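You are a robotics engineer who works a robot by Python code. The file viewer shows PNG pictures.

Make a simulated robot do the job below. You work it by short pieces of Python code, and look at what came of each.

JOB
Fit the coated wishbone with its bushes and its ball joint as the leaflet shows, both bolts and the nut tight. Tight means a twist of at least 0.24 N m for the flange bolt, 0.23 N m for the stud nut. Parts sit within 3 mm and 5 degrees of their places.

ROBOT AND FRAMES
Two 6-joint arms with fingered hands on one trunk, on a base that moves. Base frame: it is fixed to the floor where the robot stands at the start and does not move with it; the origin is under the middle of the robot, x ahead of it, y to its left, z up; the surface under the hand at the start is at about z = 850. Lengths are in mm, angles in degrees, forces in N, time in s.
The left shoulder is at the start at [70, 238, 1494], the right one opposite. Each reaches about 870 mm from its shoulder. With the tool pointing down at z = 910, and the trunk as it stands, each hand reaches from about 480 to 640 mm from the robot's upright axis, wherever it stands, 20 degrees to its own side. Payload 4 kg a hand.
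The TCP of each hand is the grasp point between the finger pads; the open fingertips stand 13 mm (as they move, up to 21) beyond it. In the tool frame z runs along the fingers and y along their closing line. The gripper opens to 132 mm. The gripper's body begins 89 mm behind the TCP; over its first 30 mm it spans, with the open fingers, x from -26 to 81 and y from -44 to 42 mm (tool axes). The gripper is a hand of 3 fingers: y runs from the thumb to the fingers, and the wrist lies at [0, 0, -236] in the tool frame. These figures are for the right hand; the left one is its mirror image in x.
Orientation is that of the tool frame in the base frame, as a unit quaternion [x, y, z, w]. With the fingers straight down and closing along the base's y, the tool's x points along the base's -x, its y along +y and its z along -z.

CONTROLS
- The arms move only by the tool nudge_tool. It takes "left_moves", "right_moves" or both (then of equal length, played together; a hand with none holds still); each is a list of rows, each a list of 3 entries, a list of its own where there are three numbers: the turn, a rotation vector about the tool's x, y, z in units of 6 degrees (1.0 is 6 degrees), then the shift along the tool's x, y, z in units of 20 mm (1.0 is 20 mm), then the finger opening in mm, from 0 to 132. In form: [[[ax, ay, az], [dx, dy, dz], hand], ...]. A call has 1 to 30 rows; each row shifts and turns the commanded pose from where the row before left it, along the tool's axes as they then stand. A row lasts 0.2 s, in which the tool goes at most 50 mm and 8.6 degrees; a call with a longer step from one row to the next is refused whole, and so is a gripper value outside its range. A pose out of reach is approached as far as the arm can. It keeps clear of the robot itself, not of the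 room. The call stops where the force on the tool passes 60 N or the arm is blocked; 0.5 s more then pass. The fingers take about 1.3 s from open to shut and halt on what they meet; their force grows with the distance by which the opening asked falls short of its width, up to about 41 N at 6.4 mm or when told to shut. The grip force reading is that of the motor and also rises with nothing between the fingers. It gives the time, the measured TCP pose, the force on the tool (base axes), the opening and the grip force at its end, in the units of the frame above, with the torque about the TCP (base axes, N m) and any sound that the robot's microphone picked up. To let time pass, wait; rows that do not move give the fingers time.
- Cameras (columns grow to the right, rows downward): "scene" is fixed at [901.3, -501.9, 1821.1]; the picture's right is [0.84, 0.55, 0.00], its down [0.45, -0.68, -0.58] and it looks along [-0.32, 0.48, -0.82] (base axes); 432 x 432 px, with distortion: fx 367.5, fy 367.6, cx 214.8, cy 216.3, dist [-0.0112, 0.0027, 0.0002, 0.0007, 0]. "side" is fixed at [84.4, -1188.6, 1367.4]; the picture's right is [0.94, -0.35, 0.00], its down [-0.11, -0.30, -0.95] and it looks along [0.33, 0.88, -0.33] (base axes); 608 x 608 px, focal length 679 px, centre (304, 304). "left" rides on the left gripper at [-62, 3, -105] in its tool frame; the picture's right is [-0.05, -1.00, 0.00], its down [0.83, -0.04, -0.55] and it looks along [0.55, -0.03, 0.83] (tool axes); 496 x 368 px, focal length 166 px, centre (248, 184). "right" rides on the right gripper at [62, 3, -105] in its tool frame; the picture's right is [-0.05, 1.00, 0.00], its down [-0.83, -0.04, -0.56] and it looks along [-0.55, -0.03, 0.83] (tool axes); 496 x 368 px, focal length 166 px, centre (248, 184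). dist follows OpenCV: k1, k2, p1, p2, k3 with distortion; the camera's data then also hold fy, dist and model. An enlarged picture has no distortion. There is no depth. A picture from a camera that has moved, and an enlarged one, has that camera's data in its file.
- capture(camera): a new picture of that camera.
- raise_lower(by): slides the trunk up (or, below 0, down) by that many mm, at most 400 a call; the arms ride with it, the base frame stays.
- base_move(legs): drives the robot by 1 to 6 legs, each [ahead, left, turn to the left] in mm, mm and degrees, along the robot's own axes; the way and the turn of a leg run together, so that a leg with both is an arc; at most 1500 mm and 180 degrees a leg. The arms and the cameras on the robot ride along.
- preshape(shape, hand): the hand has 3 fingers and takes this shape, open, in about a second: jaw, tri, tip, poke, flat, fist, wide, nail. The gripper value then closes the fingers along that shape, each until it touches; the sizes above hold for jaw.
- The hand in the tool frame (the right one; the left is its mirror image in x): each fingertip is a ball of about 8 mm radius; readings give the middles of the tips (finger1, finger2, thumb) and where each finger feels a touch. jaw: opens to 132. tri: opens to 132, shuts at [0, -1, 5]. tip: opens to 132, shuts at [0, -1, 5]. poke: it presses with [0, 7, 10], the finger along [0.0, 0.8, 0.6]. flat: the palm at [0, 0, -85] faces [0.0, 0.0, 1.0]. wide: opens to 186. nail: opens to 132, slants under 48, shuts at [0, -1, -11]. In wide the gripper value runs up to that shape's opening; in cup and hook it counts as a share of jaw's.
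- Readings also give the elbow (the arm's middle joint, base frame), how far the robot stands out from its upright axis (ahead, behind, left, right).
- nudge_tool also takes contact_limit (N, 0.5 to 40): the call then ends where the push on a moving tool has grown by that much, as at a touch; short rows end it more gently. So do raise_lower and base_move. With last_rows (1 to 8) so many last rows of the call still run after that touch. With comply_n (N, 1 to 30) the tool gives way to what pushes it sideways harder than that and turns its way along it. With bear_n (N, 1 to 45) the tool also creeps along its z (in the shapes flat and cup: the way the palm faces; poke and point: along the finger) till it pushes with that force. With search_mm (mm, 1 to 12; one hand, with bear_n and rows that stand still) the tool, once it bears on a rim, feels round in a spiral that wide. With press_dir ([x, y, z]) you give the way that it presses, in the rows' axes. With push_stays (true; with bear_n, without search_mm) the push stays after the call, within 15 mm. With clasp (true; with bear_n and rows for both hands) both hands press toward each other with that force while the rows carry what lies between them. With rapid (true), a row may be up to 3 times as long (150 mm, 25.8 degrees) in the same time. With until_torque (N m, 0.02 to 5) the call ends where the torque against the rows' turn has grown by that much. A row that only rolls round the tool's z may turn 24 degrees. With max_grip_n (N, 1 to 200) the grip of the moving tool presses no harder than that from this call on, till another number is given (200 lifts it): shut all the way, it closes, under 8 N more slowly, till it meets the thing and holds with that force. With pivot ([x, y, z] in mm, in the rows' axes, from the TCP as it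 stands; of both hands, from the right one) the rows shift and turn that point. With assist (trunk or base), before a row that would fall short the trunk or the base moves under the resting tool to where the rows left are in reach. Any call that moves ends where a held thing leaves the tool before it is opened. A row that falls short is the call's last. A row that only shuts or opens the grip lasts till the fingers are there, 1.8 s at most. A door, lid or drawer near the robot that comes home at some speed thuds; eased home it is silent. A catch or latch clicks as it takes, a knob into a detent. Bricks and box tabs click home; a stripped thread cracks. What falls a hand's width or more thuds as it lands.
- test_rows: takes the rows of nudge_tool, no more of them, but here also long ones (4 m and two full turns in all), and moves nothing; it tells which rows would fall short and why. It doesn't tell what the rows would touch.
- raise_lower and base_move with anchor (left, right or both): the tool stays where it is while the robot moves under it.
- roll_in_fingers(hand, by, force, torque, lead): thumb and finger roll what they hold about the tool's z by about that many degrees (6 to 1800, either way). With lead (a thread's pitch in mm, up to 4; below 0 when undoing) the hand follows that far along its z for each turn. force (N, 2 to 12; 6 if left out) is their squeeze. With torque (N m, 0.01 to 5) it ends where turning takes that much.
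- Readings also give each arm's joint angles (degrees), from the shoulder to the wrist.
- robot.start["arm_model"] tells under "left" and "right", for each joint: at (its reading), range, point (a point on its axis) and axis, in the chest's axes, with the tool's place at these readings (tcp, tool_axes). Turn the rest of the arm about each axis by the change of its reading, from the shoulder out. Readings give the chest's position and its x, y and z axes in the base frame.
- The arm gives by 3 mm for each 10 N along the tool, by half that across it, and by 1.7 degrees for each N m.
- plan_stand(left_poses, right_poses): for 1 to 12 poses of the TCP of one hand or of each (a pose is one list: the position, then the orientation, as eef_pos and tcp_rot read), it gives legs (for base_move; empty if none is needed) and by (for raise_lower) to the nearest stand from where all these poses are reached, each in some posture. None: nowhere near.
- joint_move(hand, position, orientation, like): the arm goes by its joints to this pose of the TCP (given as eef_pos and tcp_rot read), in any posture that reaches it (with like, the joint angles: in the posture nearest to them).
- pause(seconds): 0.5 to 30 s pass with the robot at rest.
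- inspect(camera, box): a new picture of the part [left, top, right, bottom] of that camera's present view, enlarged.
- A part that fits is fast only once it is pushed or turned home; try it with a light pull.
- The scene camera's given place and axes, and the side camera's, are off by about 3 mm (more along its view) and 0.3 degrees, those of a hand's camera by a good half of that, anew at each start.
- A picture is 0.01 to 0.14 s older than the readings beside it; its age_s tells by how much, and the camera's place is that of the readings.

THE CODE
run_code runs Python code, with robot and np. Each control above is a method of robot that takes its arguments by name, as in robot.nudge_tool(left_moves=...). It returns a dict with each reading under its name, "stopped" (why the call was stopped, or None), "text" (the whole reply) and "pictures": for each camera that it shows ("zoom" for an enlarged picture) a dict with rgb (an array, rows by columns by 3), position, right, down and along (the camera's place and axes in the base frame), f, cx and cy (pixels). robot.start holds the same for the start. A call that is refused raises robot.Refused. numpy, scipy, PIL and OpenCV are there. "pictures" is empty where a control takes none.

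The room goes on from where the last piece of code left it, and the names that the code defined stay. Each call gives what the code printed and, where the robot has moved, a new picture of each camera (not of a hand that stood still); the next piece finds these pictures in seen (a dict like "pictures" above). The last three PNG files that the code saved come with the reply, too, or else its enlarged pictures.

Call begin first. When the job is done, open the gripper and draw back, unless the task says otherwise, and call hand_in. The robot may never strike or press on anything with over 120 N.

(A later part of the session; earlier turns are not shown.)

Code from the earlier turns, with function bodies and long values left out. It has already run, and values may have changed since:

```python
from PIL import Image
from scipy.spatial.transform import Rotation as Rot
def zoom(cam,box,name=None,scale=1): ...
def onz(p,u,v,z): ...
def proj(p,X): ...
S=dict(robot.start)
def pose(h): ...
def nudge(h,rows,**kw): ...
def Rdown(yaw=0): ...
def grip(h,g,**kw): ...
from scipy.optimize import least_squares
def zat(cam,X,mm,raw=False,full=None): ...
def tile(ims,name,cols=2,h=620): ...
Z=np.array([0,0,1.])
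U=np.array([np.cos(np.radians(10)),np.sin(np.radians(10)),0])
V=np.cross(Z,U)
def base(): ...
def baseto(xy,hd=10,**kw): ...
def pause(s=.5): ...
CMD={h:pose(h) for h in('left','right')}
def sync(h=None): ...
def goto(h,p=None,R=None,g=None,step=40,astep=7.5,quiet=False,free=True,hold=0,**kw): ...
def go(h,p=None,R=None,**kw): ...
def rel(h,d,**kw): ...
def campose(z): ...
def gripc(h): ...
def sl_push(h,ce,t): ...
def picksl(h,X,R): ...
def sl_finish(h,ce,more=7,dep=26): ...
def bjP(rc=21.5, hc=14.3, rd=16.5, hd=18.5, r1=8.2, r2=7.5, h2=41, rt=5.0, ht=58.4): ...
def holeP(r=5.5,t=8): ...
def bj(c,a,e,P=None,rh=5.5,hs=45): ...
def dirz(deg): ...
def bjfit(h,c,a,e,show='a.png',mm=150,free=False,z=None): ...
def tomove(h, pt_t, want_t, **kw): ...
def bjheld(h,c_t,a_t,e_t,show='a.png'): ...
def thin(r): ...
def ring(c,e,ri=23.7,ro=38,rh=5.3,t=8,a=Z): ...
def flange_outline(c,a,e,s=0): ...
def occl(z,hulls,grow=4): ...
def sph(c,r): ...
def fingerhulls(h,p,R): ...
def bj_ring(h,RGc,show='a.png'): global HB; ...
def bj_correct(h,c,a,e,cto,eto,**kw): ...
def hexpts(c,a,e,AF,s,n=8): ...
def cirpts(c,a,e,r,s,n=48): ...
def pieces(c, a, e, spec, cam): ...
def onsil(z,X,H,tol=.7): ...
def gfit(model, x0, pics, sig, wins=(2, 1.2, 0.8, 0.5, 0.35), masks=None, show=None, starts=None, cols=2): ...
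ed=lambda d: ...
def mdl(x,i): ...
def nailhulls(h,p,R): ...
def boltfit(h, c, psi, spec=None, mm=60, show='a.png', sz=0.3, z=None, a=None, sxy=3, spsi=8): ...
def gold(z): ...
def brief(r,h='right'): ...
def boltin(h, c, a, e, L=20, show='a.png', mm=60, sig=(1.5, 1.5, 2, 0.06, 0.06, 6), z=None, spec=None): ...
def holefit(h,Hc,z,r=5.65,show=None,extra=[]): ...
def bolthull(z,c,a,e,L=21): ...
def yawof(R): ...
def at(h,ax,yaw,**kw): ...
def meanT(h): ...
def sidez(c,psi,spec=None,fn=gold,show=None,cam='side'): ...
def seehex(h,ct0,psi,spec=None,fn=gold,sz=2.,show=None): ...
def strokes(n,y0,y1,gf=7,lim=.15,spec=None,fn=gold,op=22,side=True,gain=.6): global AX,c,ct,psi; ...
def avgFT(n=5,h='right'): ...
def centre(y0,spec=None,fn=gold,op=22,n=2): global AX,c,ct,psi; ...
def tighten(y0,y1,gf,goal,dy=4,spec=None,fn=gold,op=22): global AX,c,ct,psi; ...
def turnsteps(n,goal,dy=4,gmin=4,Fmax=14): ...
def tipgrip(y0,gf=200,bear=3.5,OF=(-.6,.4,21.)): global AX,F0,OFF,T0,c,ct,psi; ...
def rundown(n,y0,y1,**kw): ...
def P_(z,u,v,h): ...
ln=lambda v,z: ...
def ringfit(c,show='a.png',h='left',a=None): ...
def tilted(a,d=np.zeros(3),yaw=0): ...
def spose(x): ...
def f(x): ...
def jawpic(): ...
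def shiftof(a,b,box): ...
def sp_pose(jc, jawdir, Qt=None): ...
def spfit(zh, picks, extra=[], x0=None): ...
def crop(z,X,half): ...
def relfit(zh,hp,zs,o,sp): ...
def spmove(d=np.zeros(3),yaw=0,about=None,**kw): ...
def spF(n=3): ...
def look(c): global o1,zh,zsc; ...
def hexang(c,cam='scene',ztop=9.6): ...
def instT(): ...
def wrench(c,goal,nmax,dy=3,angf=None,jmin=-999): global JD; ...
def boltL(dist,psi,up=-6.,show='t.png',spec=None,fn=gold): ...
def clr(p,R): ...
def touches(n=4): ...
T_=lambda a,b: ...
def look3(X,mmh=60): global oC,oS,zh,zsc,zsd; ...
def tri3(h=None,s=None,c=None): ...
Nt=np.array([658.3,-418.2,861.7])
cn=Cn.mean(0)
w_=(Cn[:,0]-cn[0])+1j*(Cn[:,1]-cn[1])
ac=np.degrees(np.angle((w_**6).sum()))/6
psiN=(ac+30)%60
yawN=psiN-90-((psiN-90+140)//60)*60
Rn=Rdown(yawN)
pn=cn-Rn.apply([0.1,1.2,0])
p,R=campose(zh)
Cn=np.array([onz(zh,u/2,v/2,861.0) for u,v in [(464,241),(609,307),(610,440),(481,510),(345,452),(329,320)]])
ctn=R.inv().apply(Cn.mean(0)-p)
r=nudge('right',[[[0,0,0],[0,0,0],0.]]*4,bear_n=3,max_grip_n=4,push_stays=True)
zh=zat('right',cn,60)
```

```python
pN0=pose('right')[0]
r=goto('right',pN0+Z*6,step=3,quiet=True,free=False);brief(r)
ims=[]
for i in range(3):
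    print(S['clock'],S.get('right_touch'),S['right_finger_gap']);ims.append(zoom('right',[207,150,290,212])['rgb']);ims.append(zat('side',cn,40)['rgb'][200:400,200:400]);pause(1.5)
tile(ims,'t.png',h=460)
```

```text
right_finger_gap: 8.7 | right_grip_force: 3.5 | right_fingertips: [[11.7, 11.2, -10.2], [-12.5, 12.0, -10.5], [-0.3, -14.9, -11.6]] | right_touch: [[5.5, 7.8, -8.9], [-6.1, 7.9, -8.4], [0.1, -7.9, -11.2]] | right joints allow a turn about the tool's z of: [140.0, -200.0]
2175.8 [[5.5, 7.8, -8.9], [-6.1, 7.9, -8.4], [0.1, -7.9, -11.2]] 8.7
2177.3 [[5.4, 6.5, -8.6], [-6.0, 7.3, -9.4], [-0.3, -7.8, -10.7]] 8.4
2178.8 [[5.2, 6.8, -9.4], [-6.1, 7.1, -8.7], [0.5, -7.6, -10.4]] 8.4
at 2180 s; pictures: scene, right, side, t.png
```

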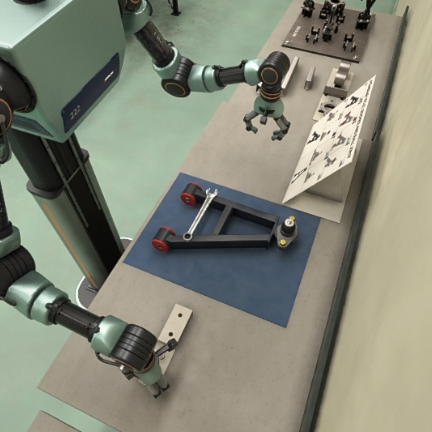

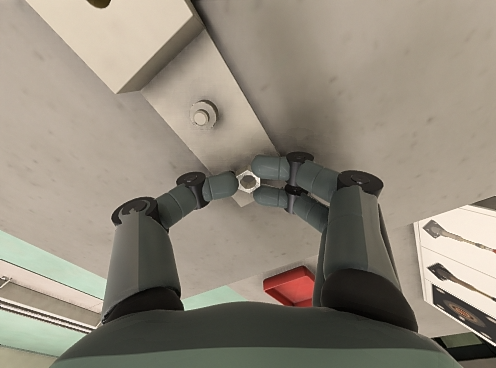

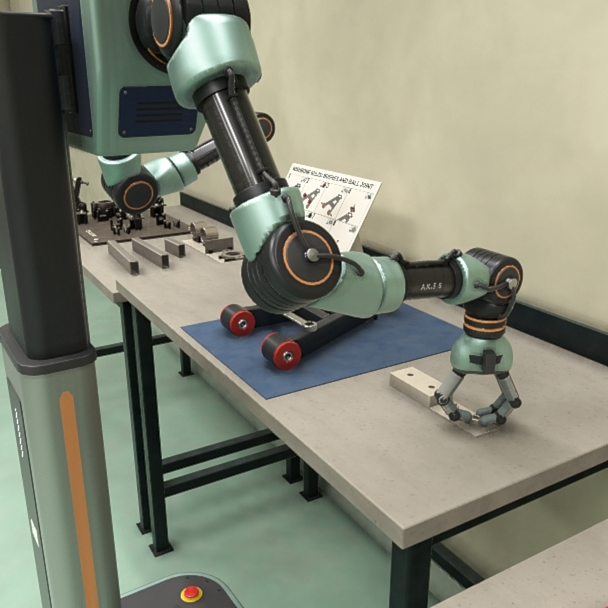

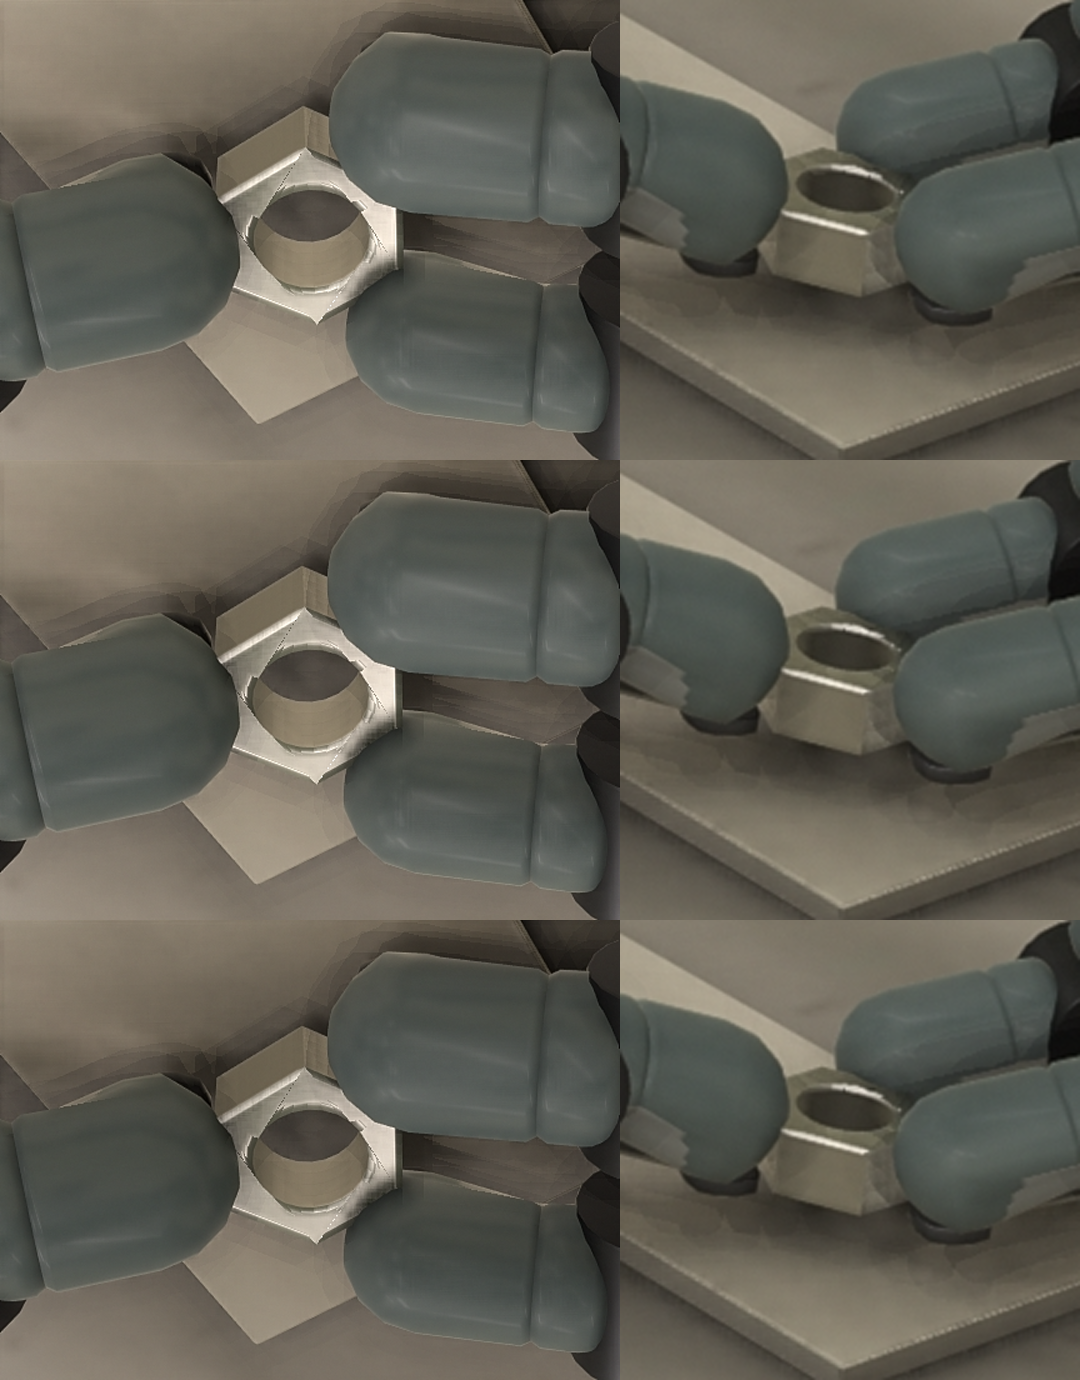

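```python
Rw=Rdown(-80);PO=np.array([648.8,-369.6,864.])
goto('right',np.r_[CMD['right'][0][:2],882],step=6,quiet=True)
go('right',np.r_[(PO-Rw.apply([0,.3,0]))[:2],882],Rw,step=15,quiet=True)
r=go('right',np.r_[(PO-Rw.apply([0,.3,0]))[:2],873],Rw,step=4,contact_limit=1.5);brief(r)
look3(PO+Z*10)
```

```text
right t 2183.9 p [ 649.2 -369.5  872.3] z [-0.  0. -1.] y [0.98 0.18 0.  ] F [-0.2, 0.5, -0.3] T [0.04, -0.01, 0.01] gap 8.4 gf 4.5 stop None
   err [ 0.7   0.15 -0.7 ] 0.21
right_finger_gap: 8.4 | right_grip_force: 4.5 | right_fingertips: [[11.7, 11.2, -10.2], [-12.5, 10.6, -10.0], [-0.1, -15.3, -11.3]] | right_touch: [[6.4, 6.3, -6.8], [-5.6, 6.7, -6.9], [0.5, -7.6, -10.6]] | right joints allow a turn about the tool's z of: [170.0, -170.0]
at 2184 s; pictures: scene, right, side, b.png, a.png
```

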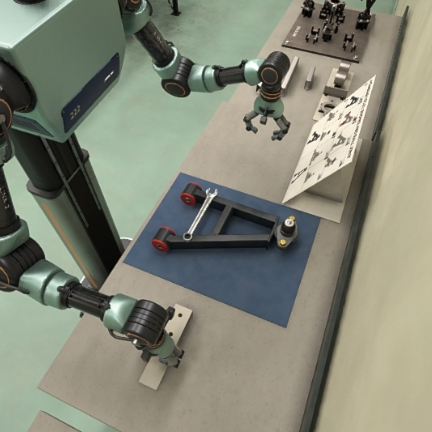

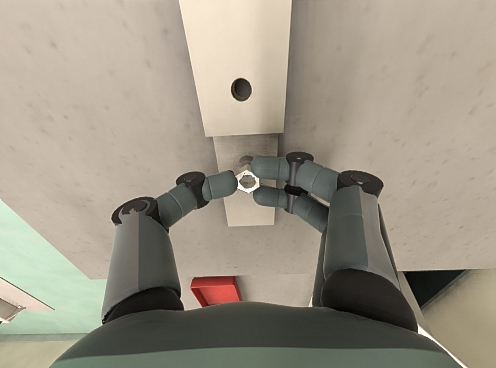

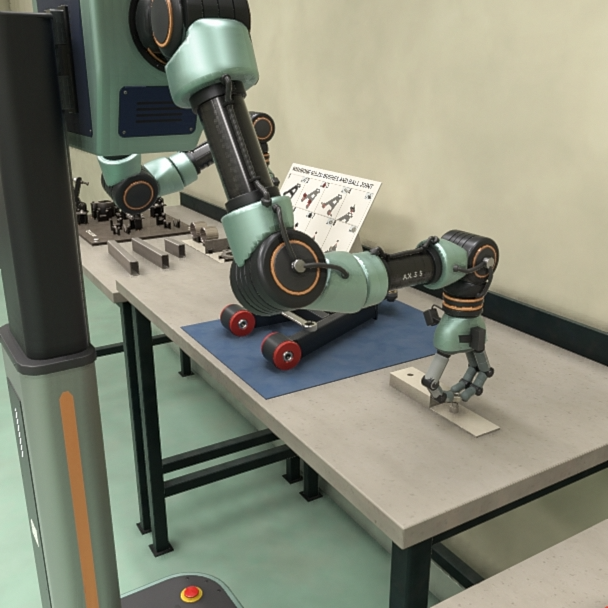

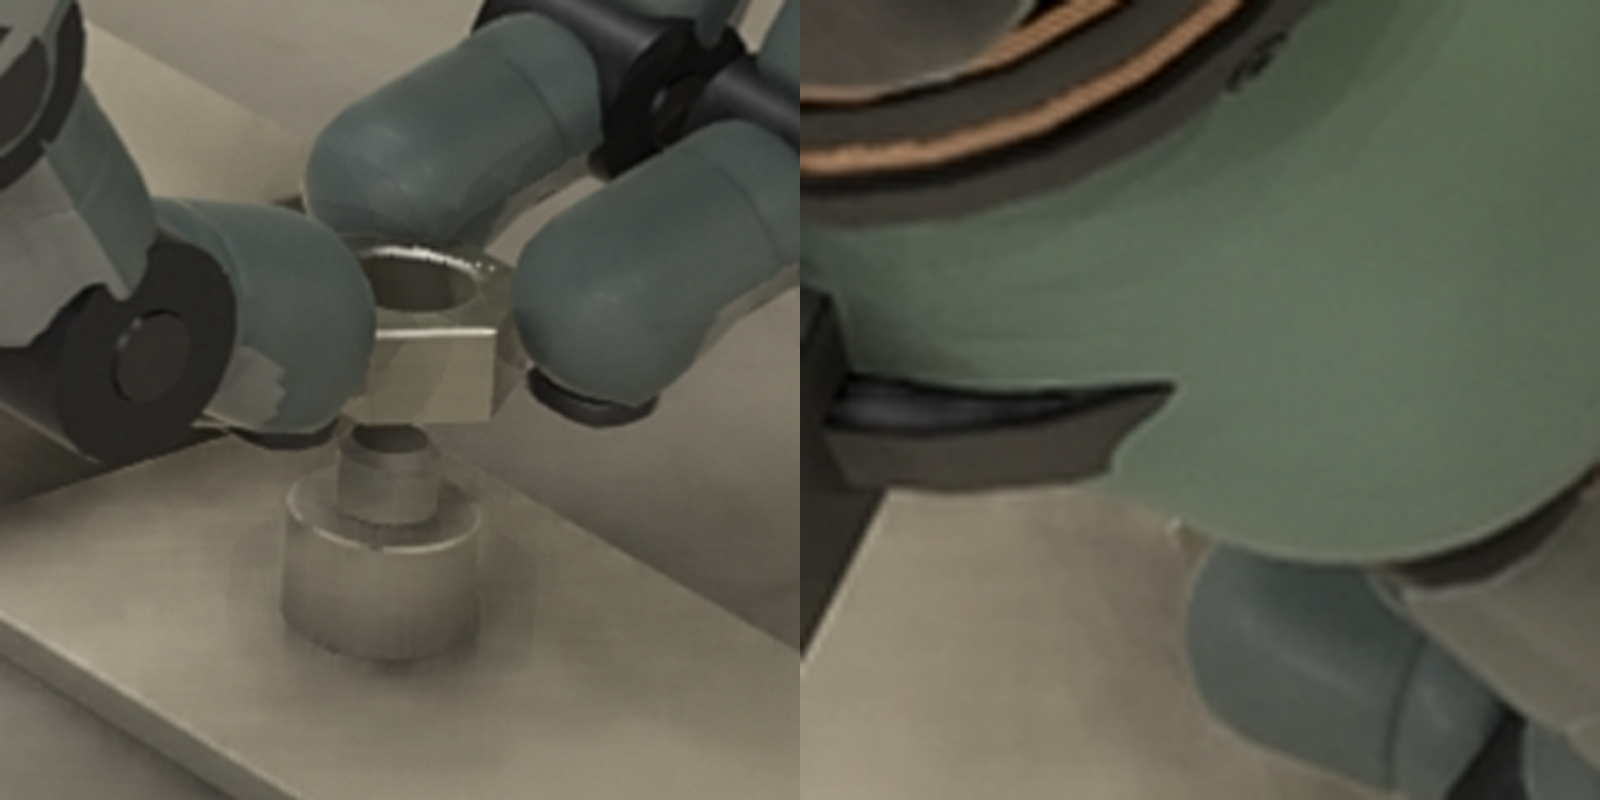

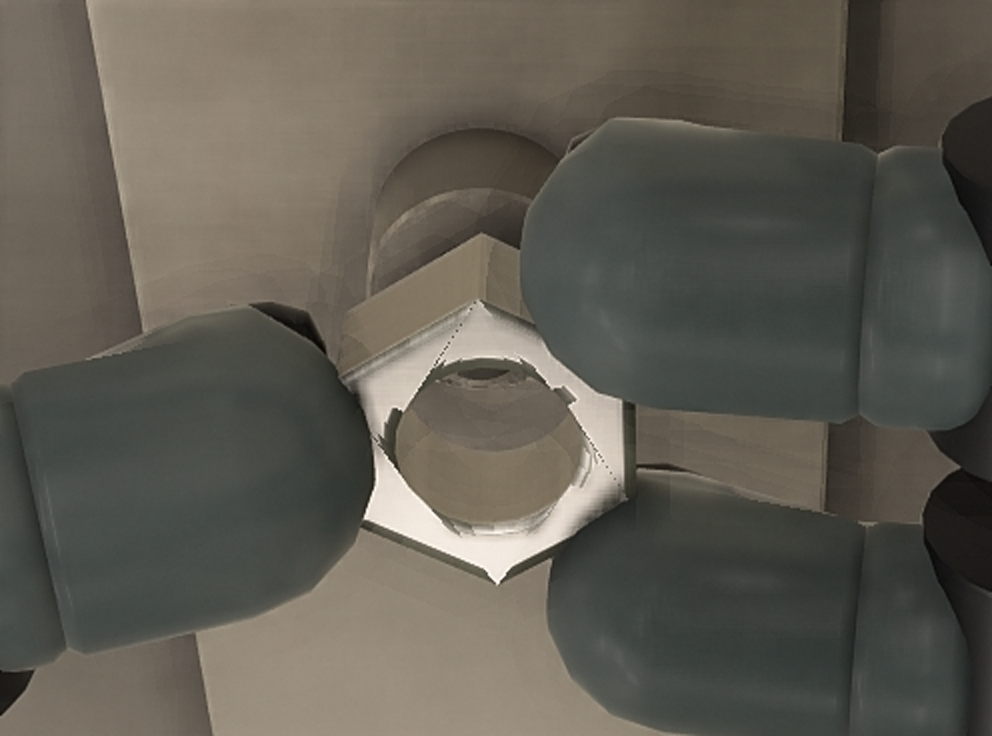

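```python
goto('right',CMD['right'][0]+V*1.2-Z*1.5,quiet=True,free=False)
r=goto('right',CMD['right'][0]-Z*11,free=False,contact_limit=1.5,step=2);brief(r)
print(avgFT(1));look3(PO+Z*6)
```

```text
right t 2186.2 p [ 647.3 -367.5  863.6] z [-0.    0.01 -1.  ] y [0.98 0.18 0.  ] F [0.7, -1.3, -0.1] T [-0.02, 0.0, 0.01] gap 8.7 gf 3.7 stop stopped in row 6 (right hand): the force on the tool changed by as much as was asked; the commanded pose now lies on the row's line, as far along as the tool got
   err [-1.08  0.95  3.18] 0.33
right_finger_gap: 8.7 | right_grip_force: 3.7 | right_fingertips: [[11.7, 11.2, -10.2], [-12.5, 10.6, -10.0], [-0.1, -15.0, -11.9]] | right_touch: [[5.6, 5.7, -8.5], [-6.2, 7.0, -7.9], [1.0, -8.2, -11.7]] | right joints allow a turn about the tool's z of: [170.0, -170.0] | stopped in row 6 (right hand): the force on the tool changed by as much as was asked; the commanded pose now lies on the row's line, as far along as the tool got
(array([-0.96, -0.83, -0.09]), array([-0.04, -0.03,  0.  ]))
at 2187 s; pictures: scene, right, side, b.png, a.png
```

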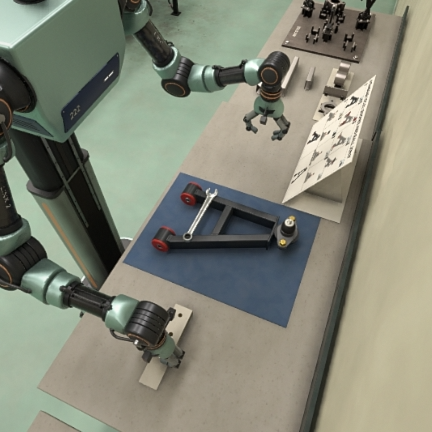

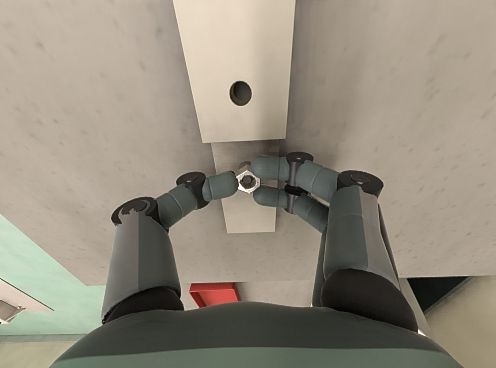

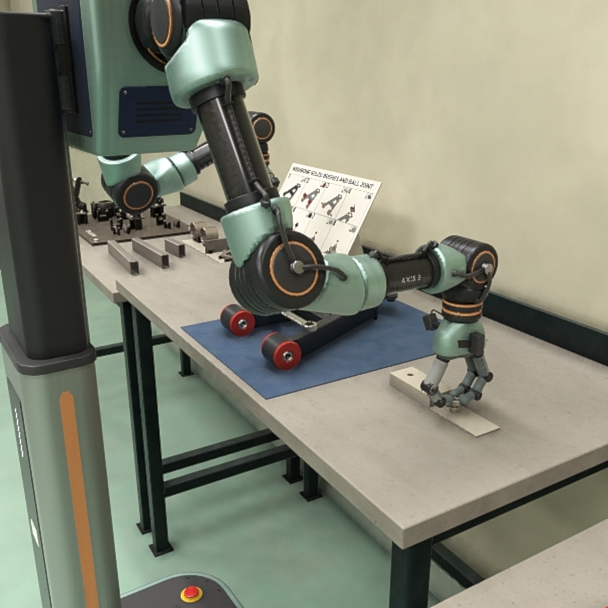

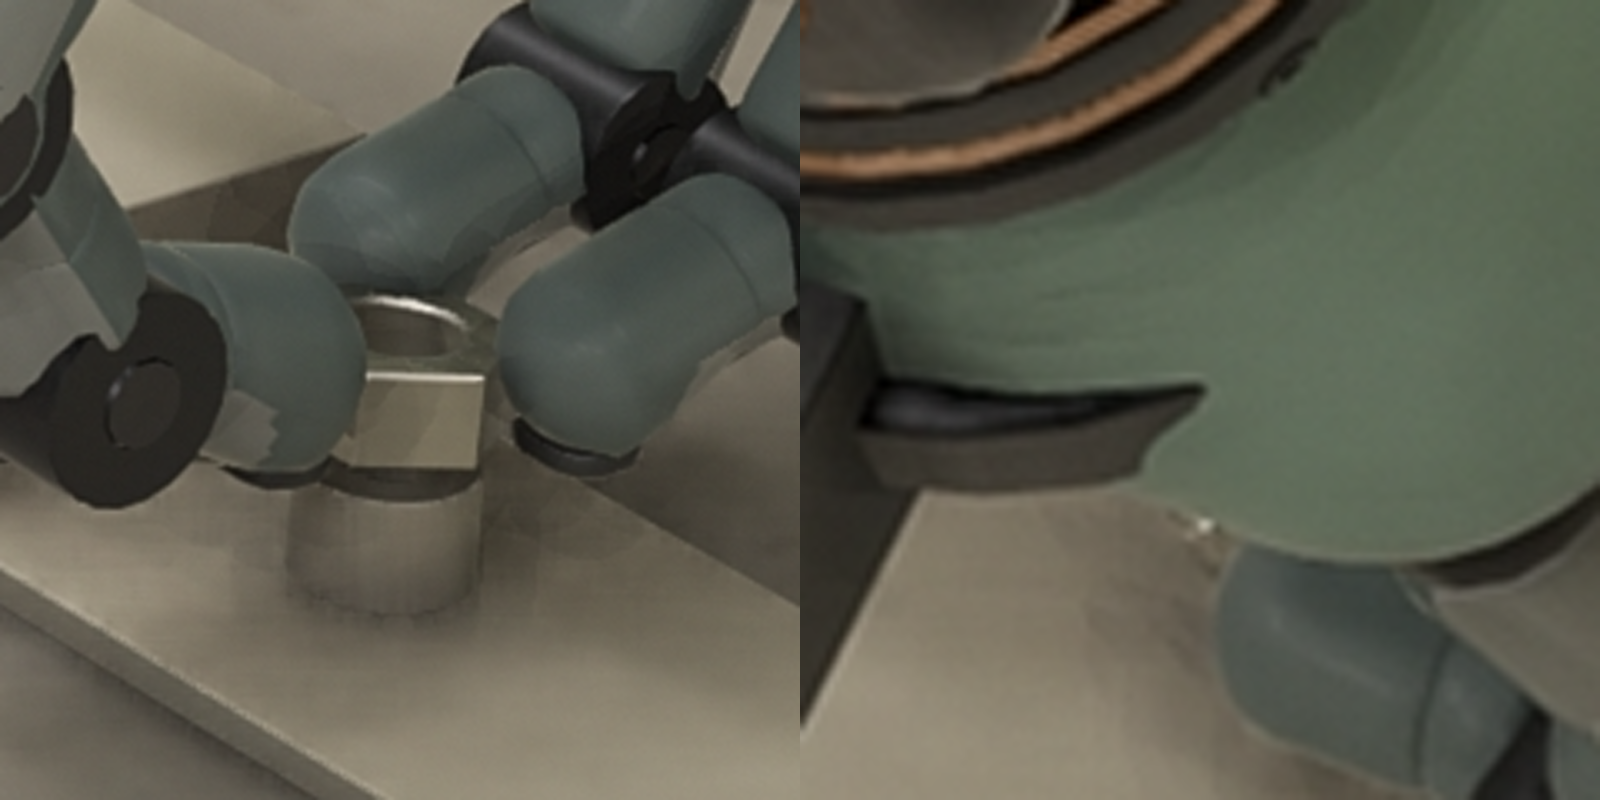

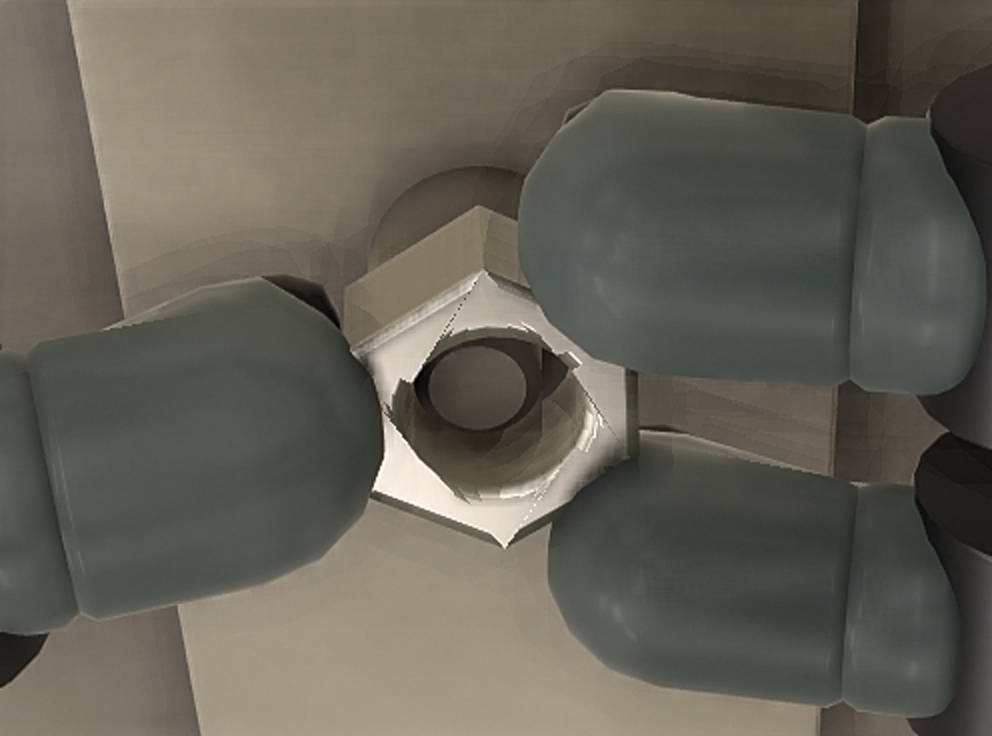

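```python
goto('right',CMD['right'][0]-Z*1.2-U*.4-V*.4,quiet=True,free=False)
r=nudge('right',[[[0,0,0],[0,0,0],g_] for g_ in (12.,15.,18.,22.,24.,24.)])
r=goto('right',np.r_[CMD['right'][0][:2],857.4],free=False,contact_limit=1.5,step=2);brief(r)
look3(PO+Z*5)
```

```text
right t 2190.4 p [ 649.5 -368.5  856.9] z [-0.    0.01 -1.  ] y [0.98 0.18 0.  ] F [0.2, 0.4, -0.9] T [0.0, -0.01, 0.0] gap 23.3 gf 0.1 stop None
   err [ 2.52 -0.54 -0.5 ] 0.0
right_finger_gap: 23.3 | right_grip_force: 0.1 | right_fingertips: [[11.7, 19.7, -10.8], [-11.6, 19.7, -10.1], [0.1, -20.4, -12.9]] | right joints allow a turn about the tool's z of: [170.0, -170.0]
at 2190 s; pictures: scene, right, side, b.png, a.png
```

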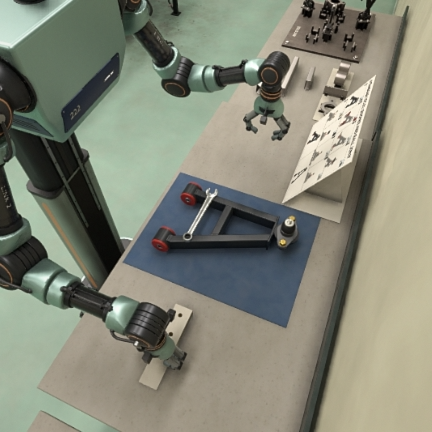

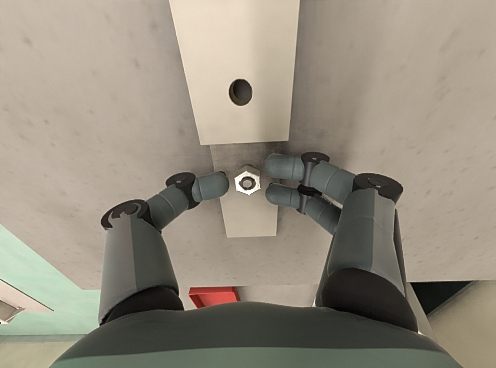

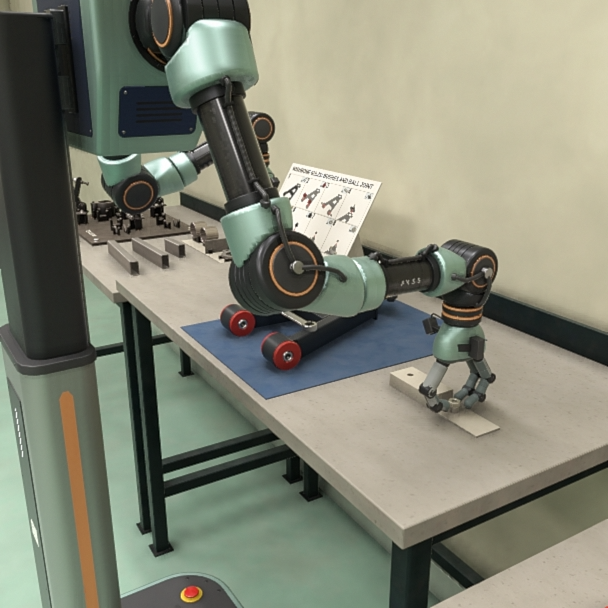

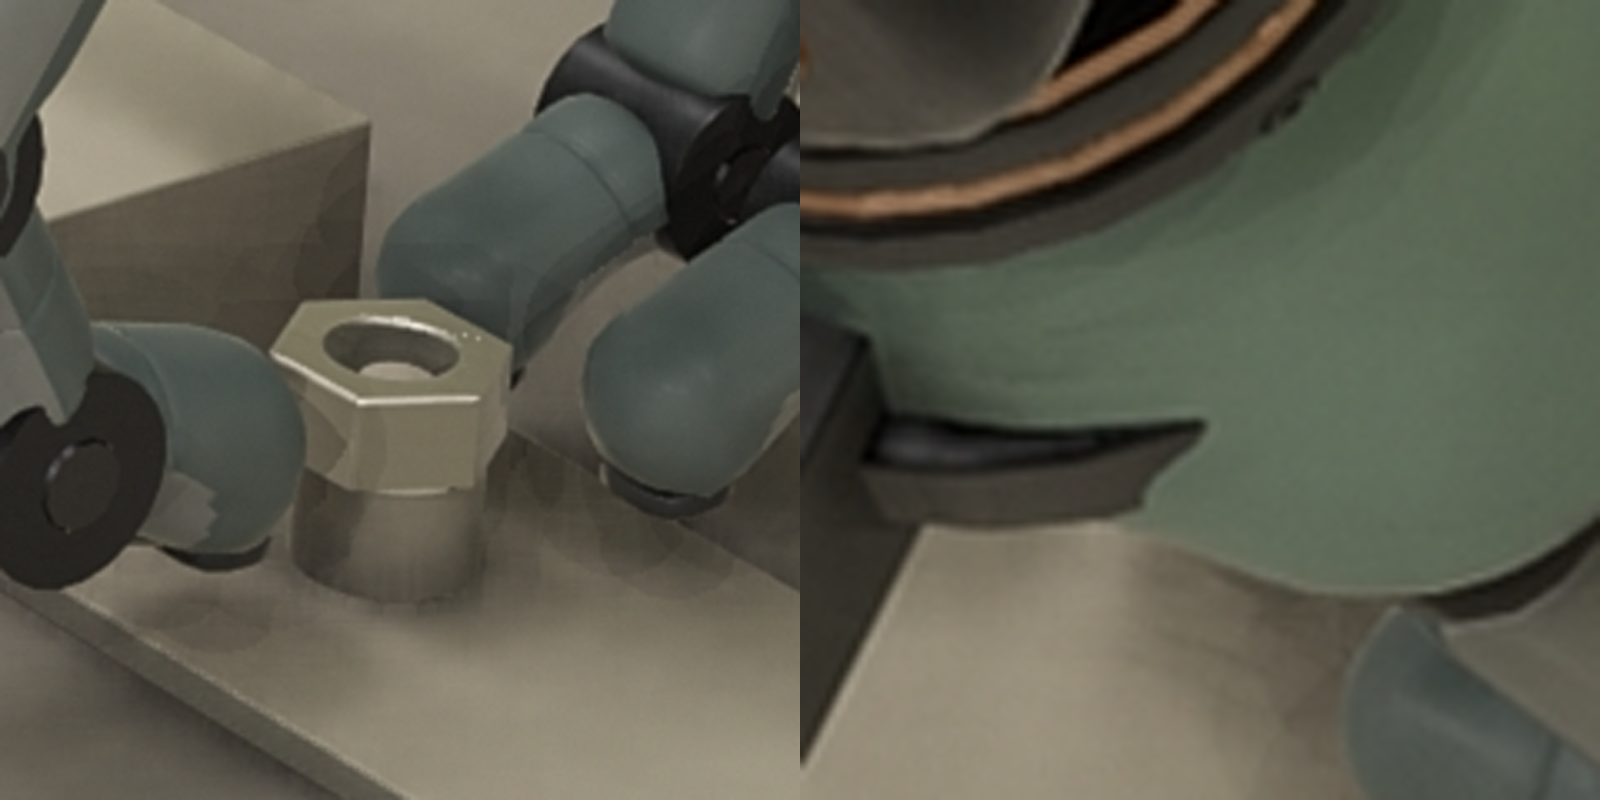

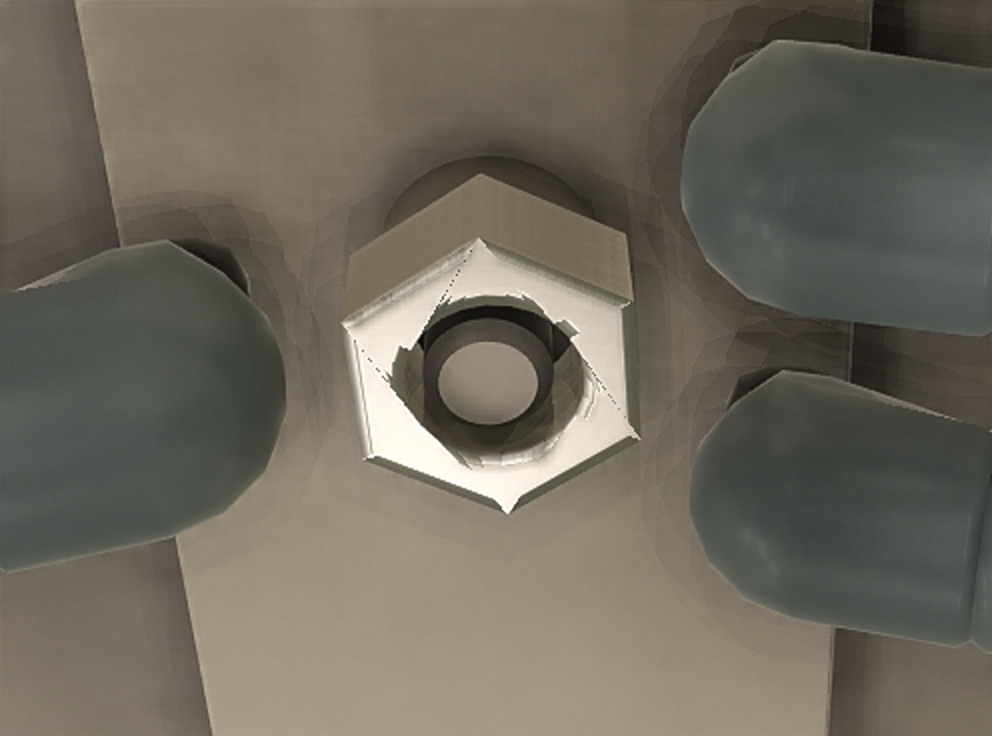

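```python
r=grip('right',0.,max_grip_n=4);brief(r)
look3(PO+Z*5);ims=[np.array(Image.open('b.png'))[:,:800],zh['rgb']]
r=goto('right',CMD['right'][0]+Z*14,step=3,quiet=True,free=False,contact_limit=2);brief(r)
look3(PO+Z*18);ims+=[np.array(Image.open('b.png'))[:,:800],zh['rgb']]
tile(ims,'t.png',h=600)
```

```text
right_mean force: [0.17, -0.01, 0.12] | right_finger_gap: 7.9 | right_grip_force: 3.3 | right_fingertips: [[12.2, 12.7, -11.0], [-12.8, 7.5, -10.6], [0.3, -16.9, -12.3]] | right_touch: [[6.2, 7.5, -11.2], [-5.5, 4.3, -6.6], [-0.4, -9.0, -12.3]] | right joints allow a turn about the tool's z of: [170.0, -170.0]
right_finger_gap: 7.5 | right_grip_force: 3.0 | right_fingertips: [[12.0, 11.2, -11.4], [-11.3, 9.1, -10.7], [0.9, -16.6, -12.6]] | right_touch: [[6.5, 7.9, -11.1], [-6.1, 5.3, -11.4], [-0.9, -8.5, -12.5]] | right joints allow a turn about the tool's z of: [170.0, -170.0]
at 2193 s; pictures: scene, right, side, b.png, a.png, t.png
```

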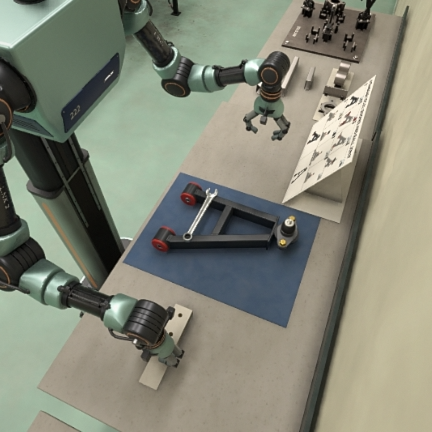

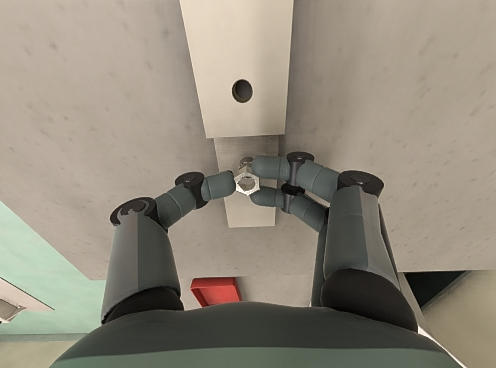

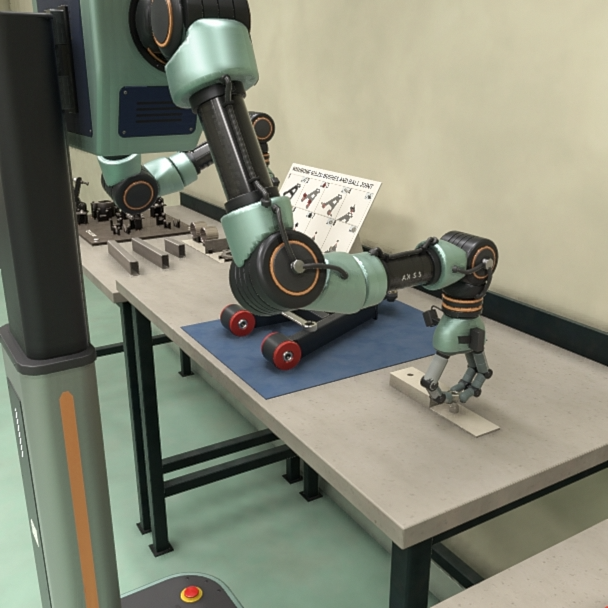

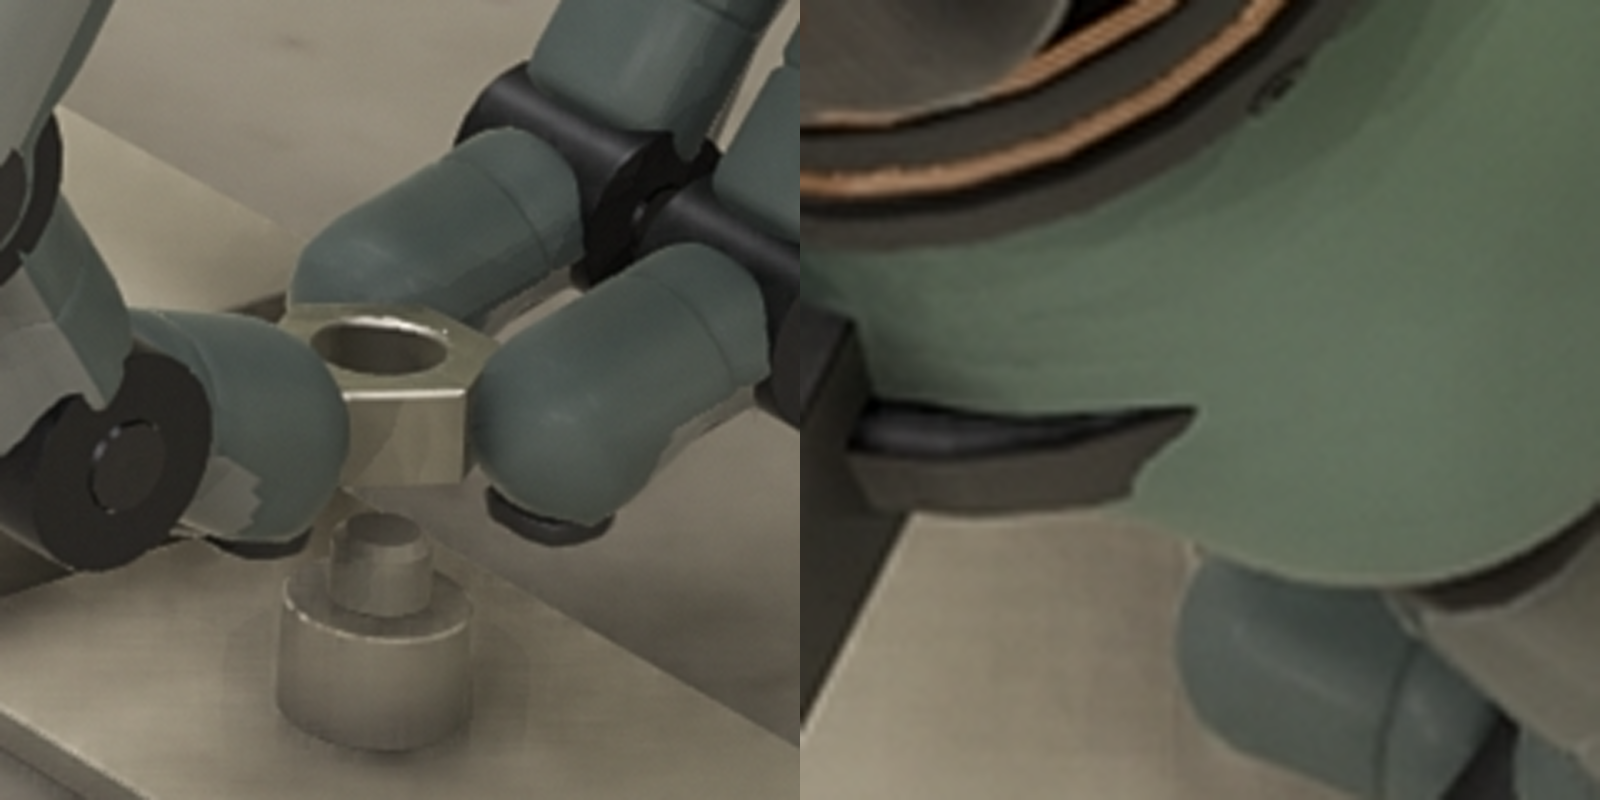

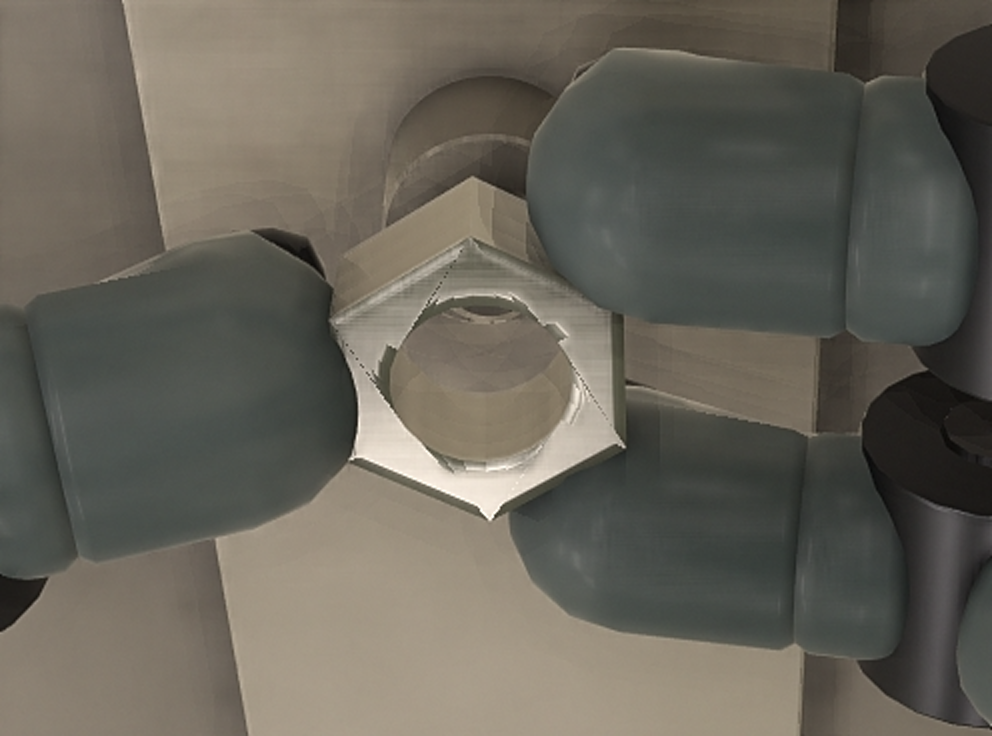

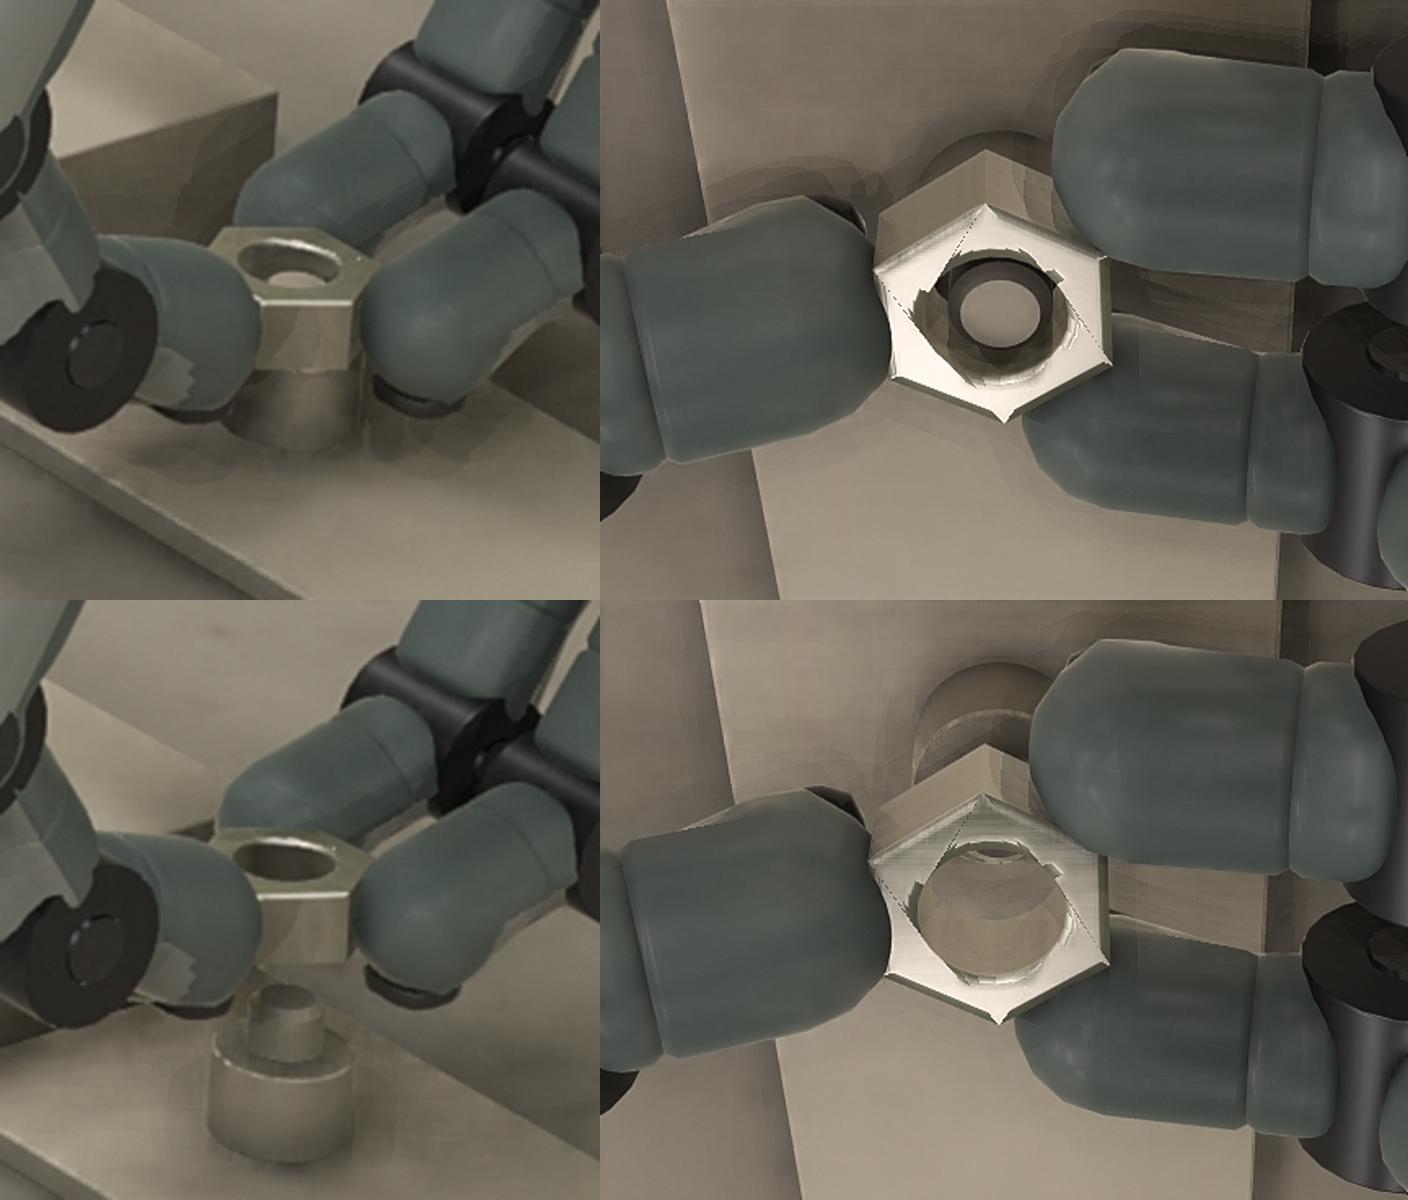

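```python
def nutfit(z,top,bot={},x0=None,side=None):
    # corners numbered k: direction 60k deg from tool +x towards +y; returns bottom centre, axis(up), in tool frame
    p,R=campose(z)
    def pts(x,k,h):
        Q=Rot.from_rotvec(x[3:6]);return x[:3]+Q.apply([9.81*np.cos(np.radians(60*k)),9.81*np.sin(np.radians(60*k)),4.2-h])
    def f(x):
        r=[]
        for dd,h in((top,8.0),(bot,.3)):
            for k_,uv in dd.items(): r+=list((proj(z,p+R.apply(pts(x,k_,h)))-np.array(uv)/2)/1.2)
        return np.r_[r,(x[2]+11.3)/1.,x[3:5]/.1]
    s=least_squares(f,np.r_[0,0,-11.3,0,0,0] if x0 is None else x0);x=s.x;Q=Rot.from_rotvec(x[3:6])
    print('nut centre',x[:3].round(2),'rot',np.degrees(x[3:6]).round(1),'res',np.abs(s.fun).max().round(1));return x
xn=nutfit(zh,{0:(471,237),2:(625,447),3:(490,519),4:(351,459),5:(331,321)},{0:(474,177)})
tN=S['clock']
r=rel('right',[0,0,120],step=25,quiet=True);brief(r)
baseto(base()[0],40);pause();sync()
ST=np.array([754.1,108.3,969.5]);Rw=Rdown(85)
go('right',np.r_[(ST-Rw.apply(xn[:3]))[:2],992],Rw,quiet=True)
r=go('right',np.r_[(ST-Rw.apply(xn[:3]))[:2],970],Rw,contact_limit=1.5,step=8);brief(r)
look3(ST+Z*4)
```

```text
nut centre [ 1.15  0.18 -9.99] rot [-0.3 -1.5 -0.6] res 1.6
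right_finger_gap: 7.2 | right_grip_force: 2.7 | right_fingertips: [[12.0, 11.2, -11.4], [-12.7, 9.0, -10.0], [0.9, -16.6, -12.6]] | right_touch: [[6.6, 8.6, -10.7], [-6.3, 5.1, -10.4], [0.2, -8.2, -10.5]] | right joints allow a turn about the tool's z of: [160.0, -180.0]
base [165.1, -89.4, 39.7] None [166.5, -90.1, 1425.9]
right t 2202.5 p [754.1 108.4 969.8] z [-0. -0. -1.] y [-1.    0.09 -0.  ] F [-0.6, -0.8, 0.1] T [0.0, 0.0, 0.01] gap 7.3 gf 2.7 stop None
   err [-0.28 -1.03 -0.2 ] 0.19
right_finger_gap: 7.3 | right_grip_force: 2.7 | right_fingertips: [[12.0, 11.2, -11.4], [-12.7, 9.0, -10.0], [0.9, -16.6, -12.6]] | right_touch: [[5.5, 8.3, -10.9], [-5.7, 6.0, -10.3], [0.0, -8.0, -10.5]] | right joints allow a turn about the tool's z of: [300.0, -30.0]
at 2203 s; pictures: scene, right, left, side, b.png, a.png
```

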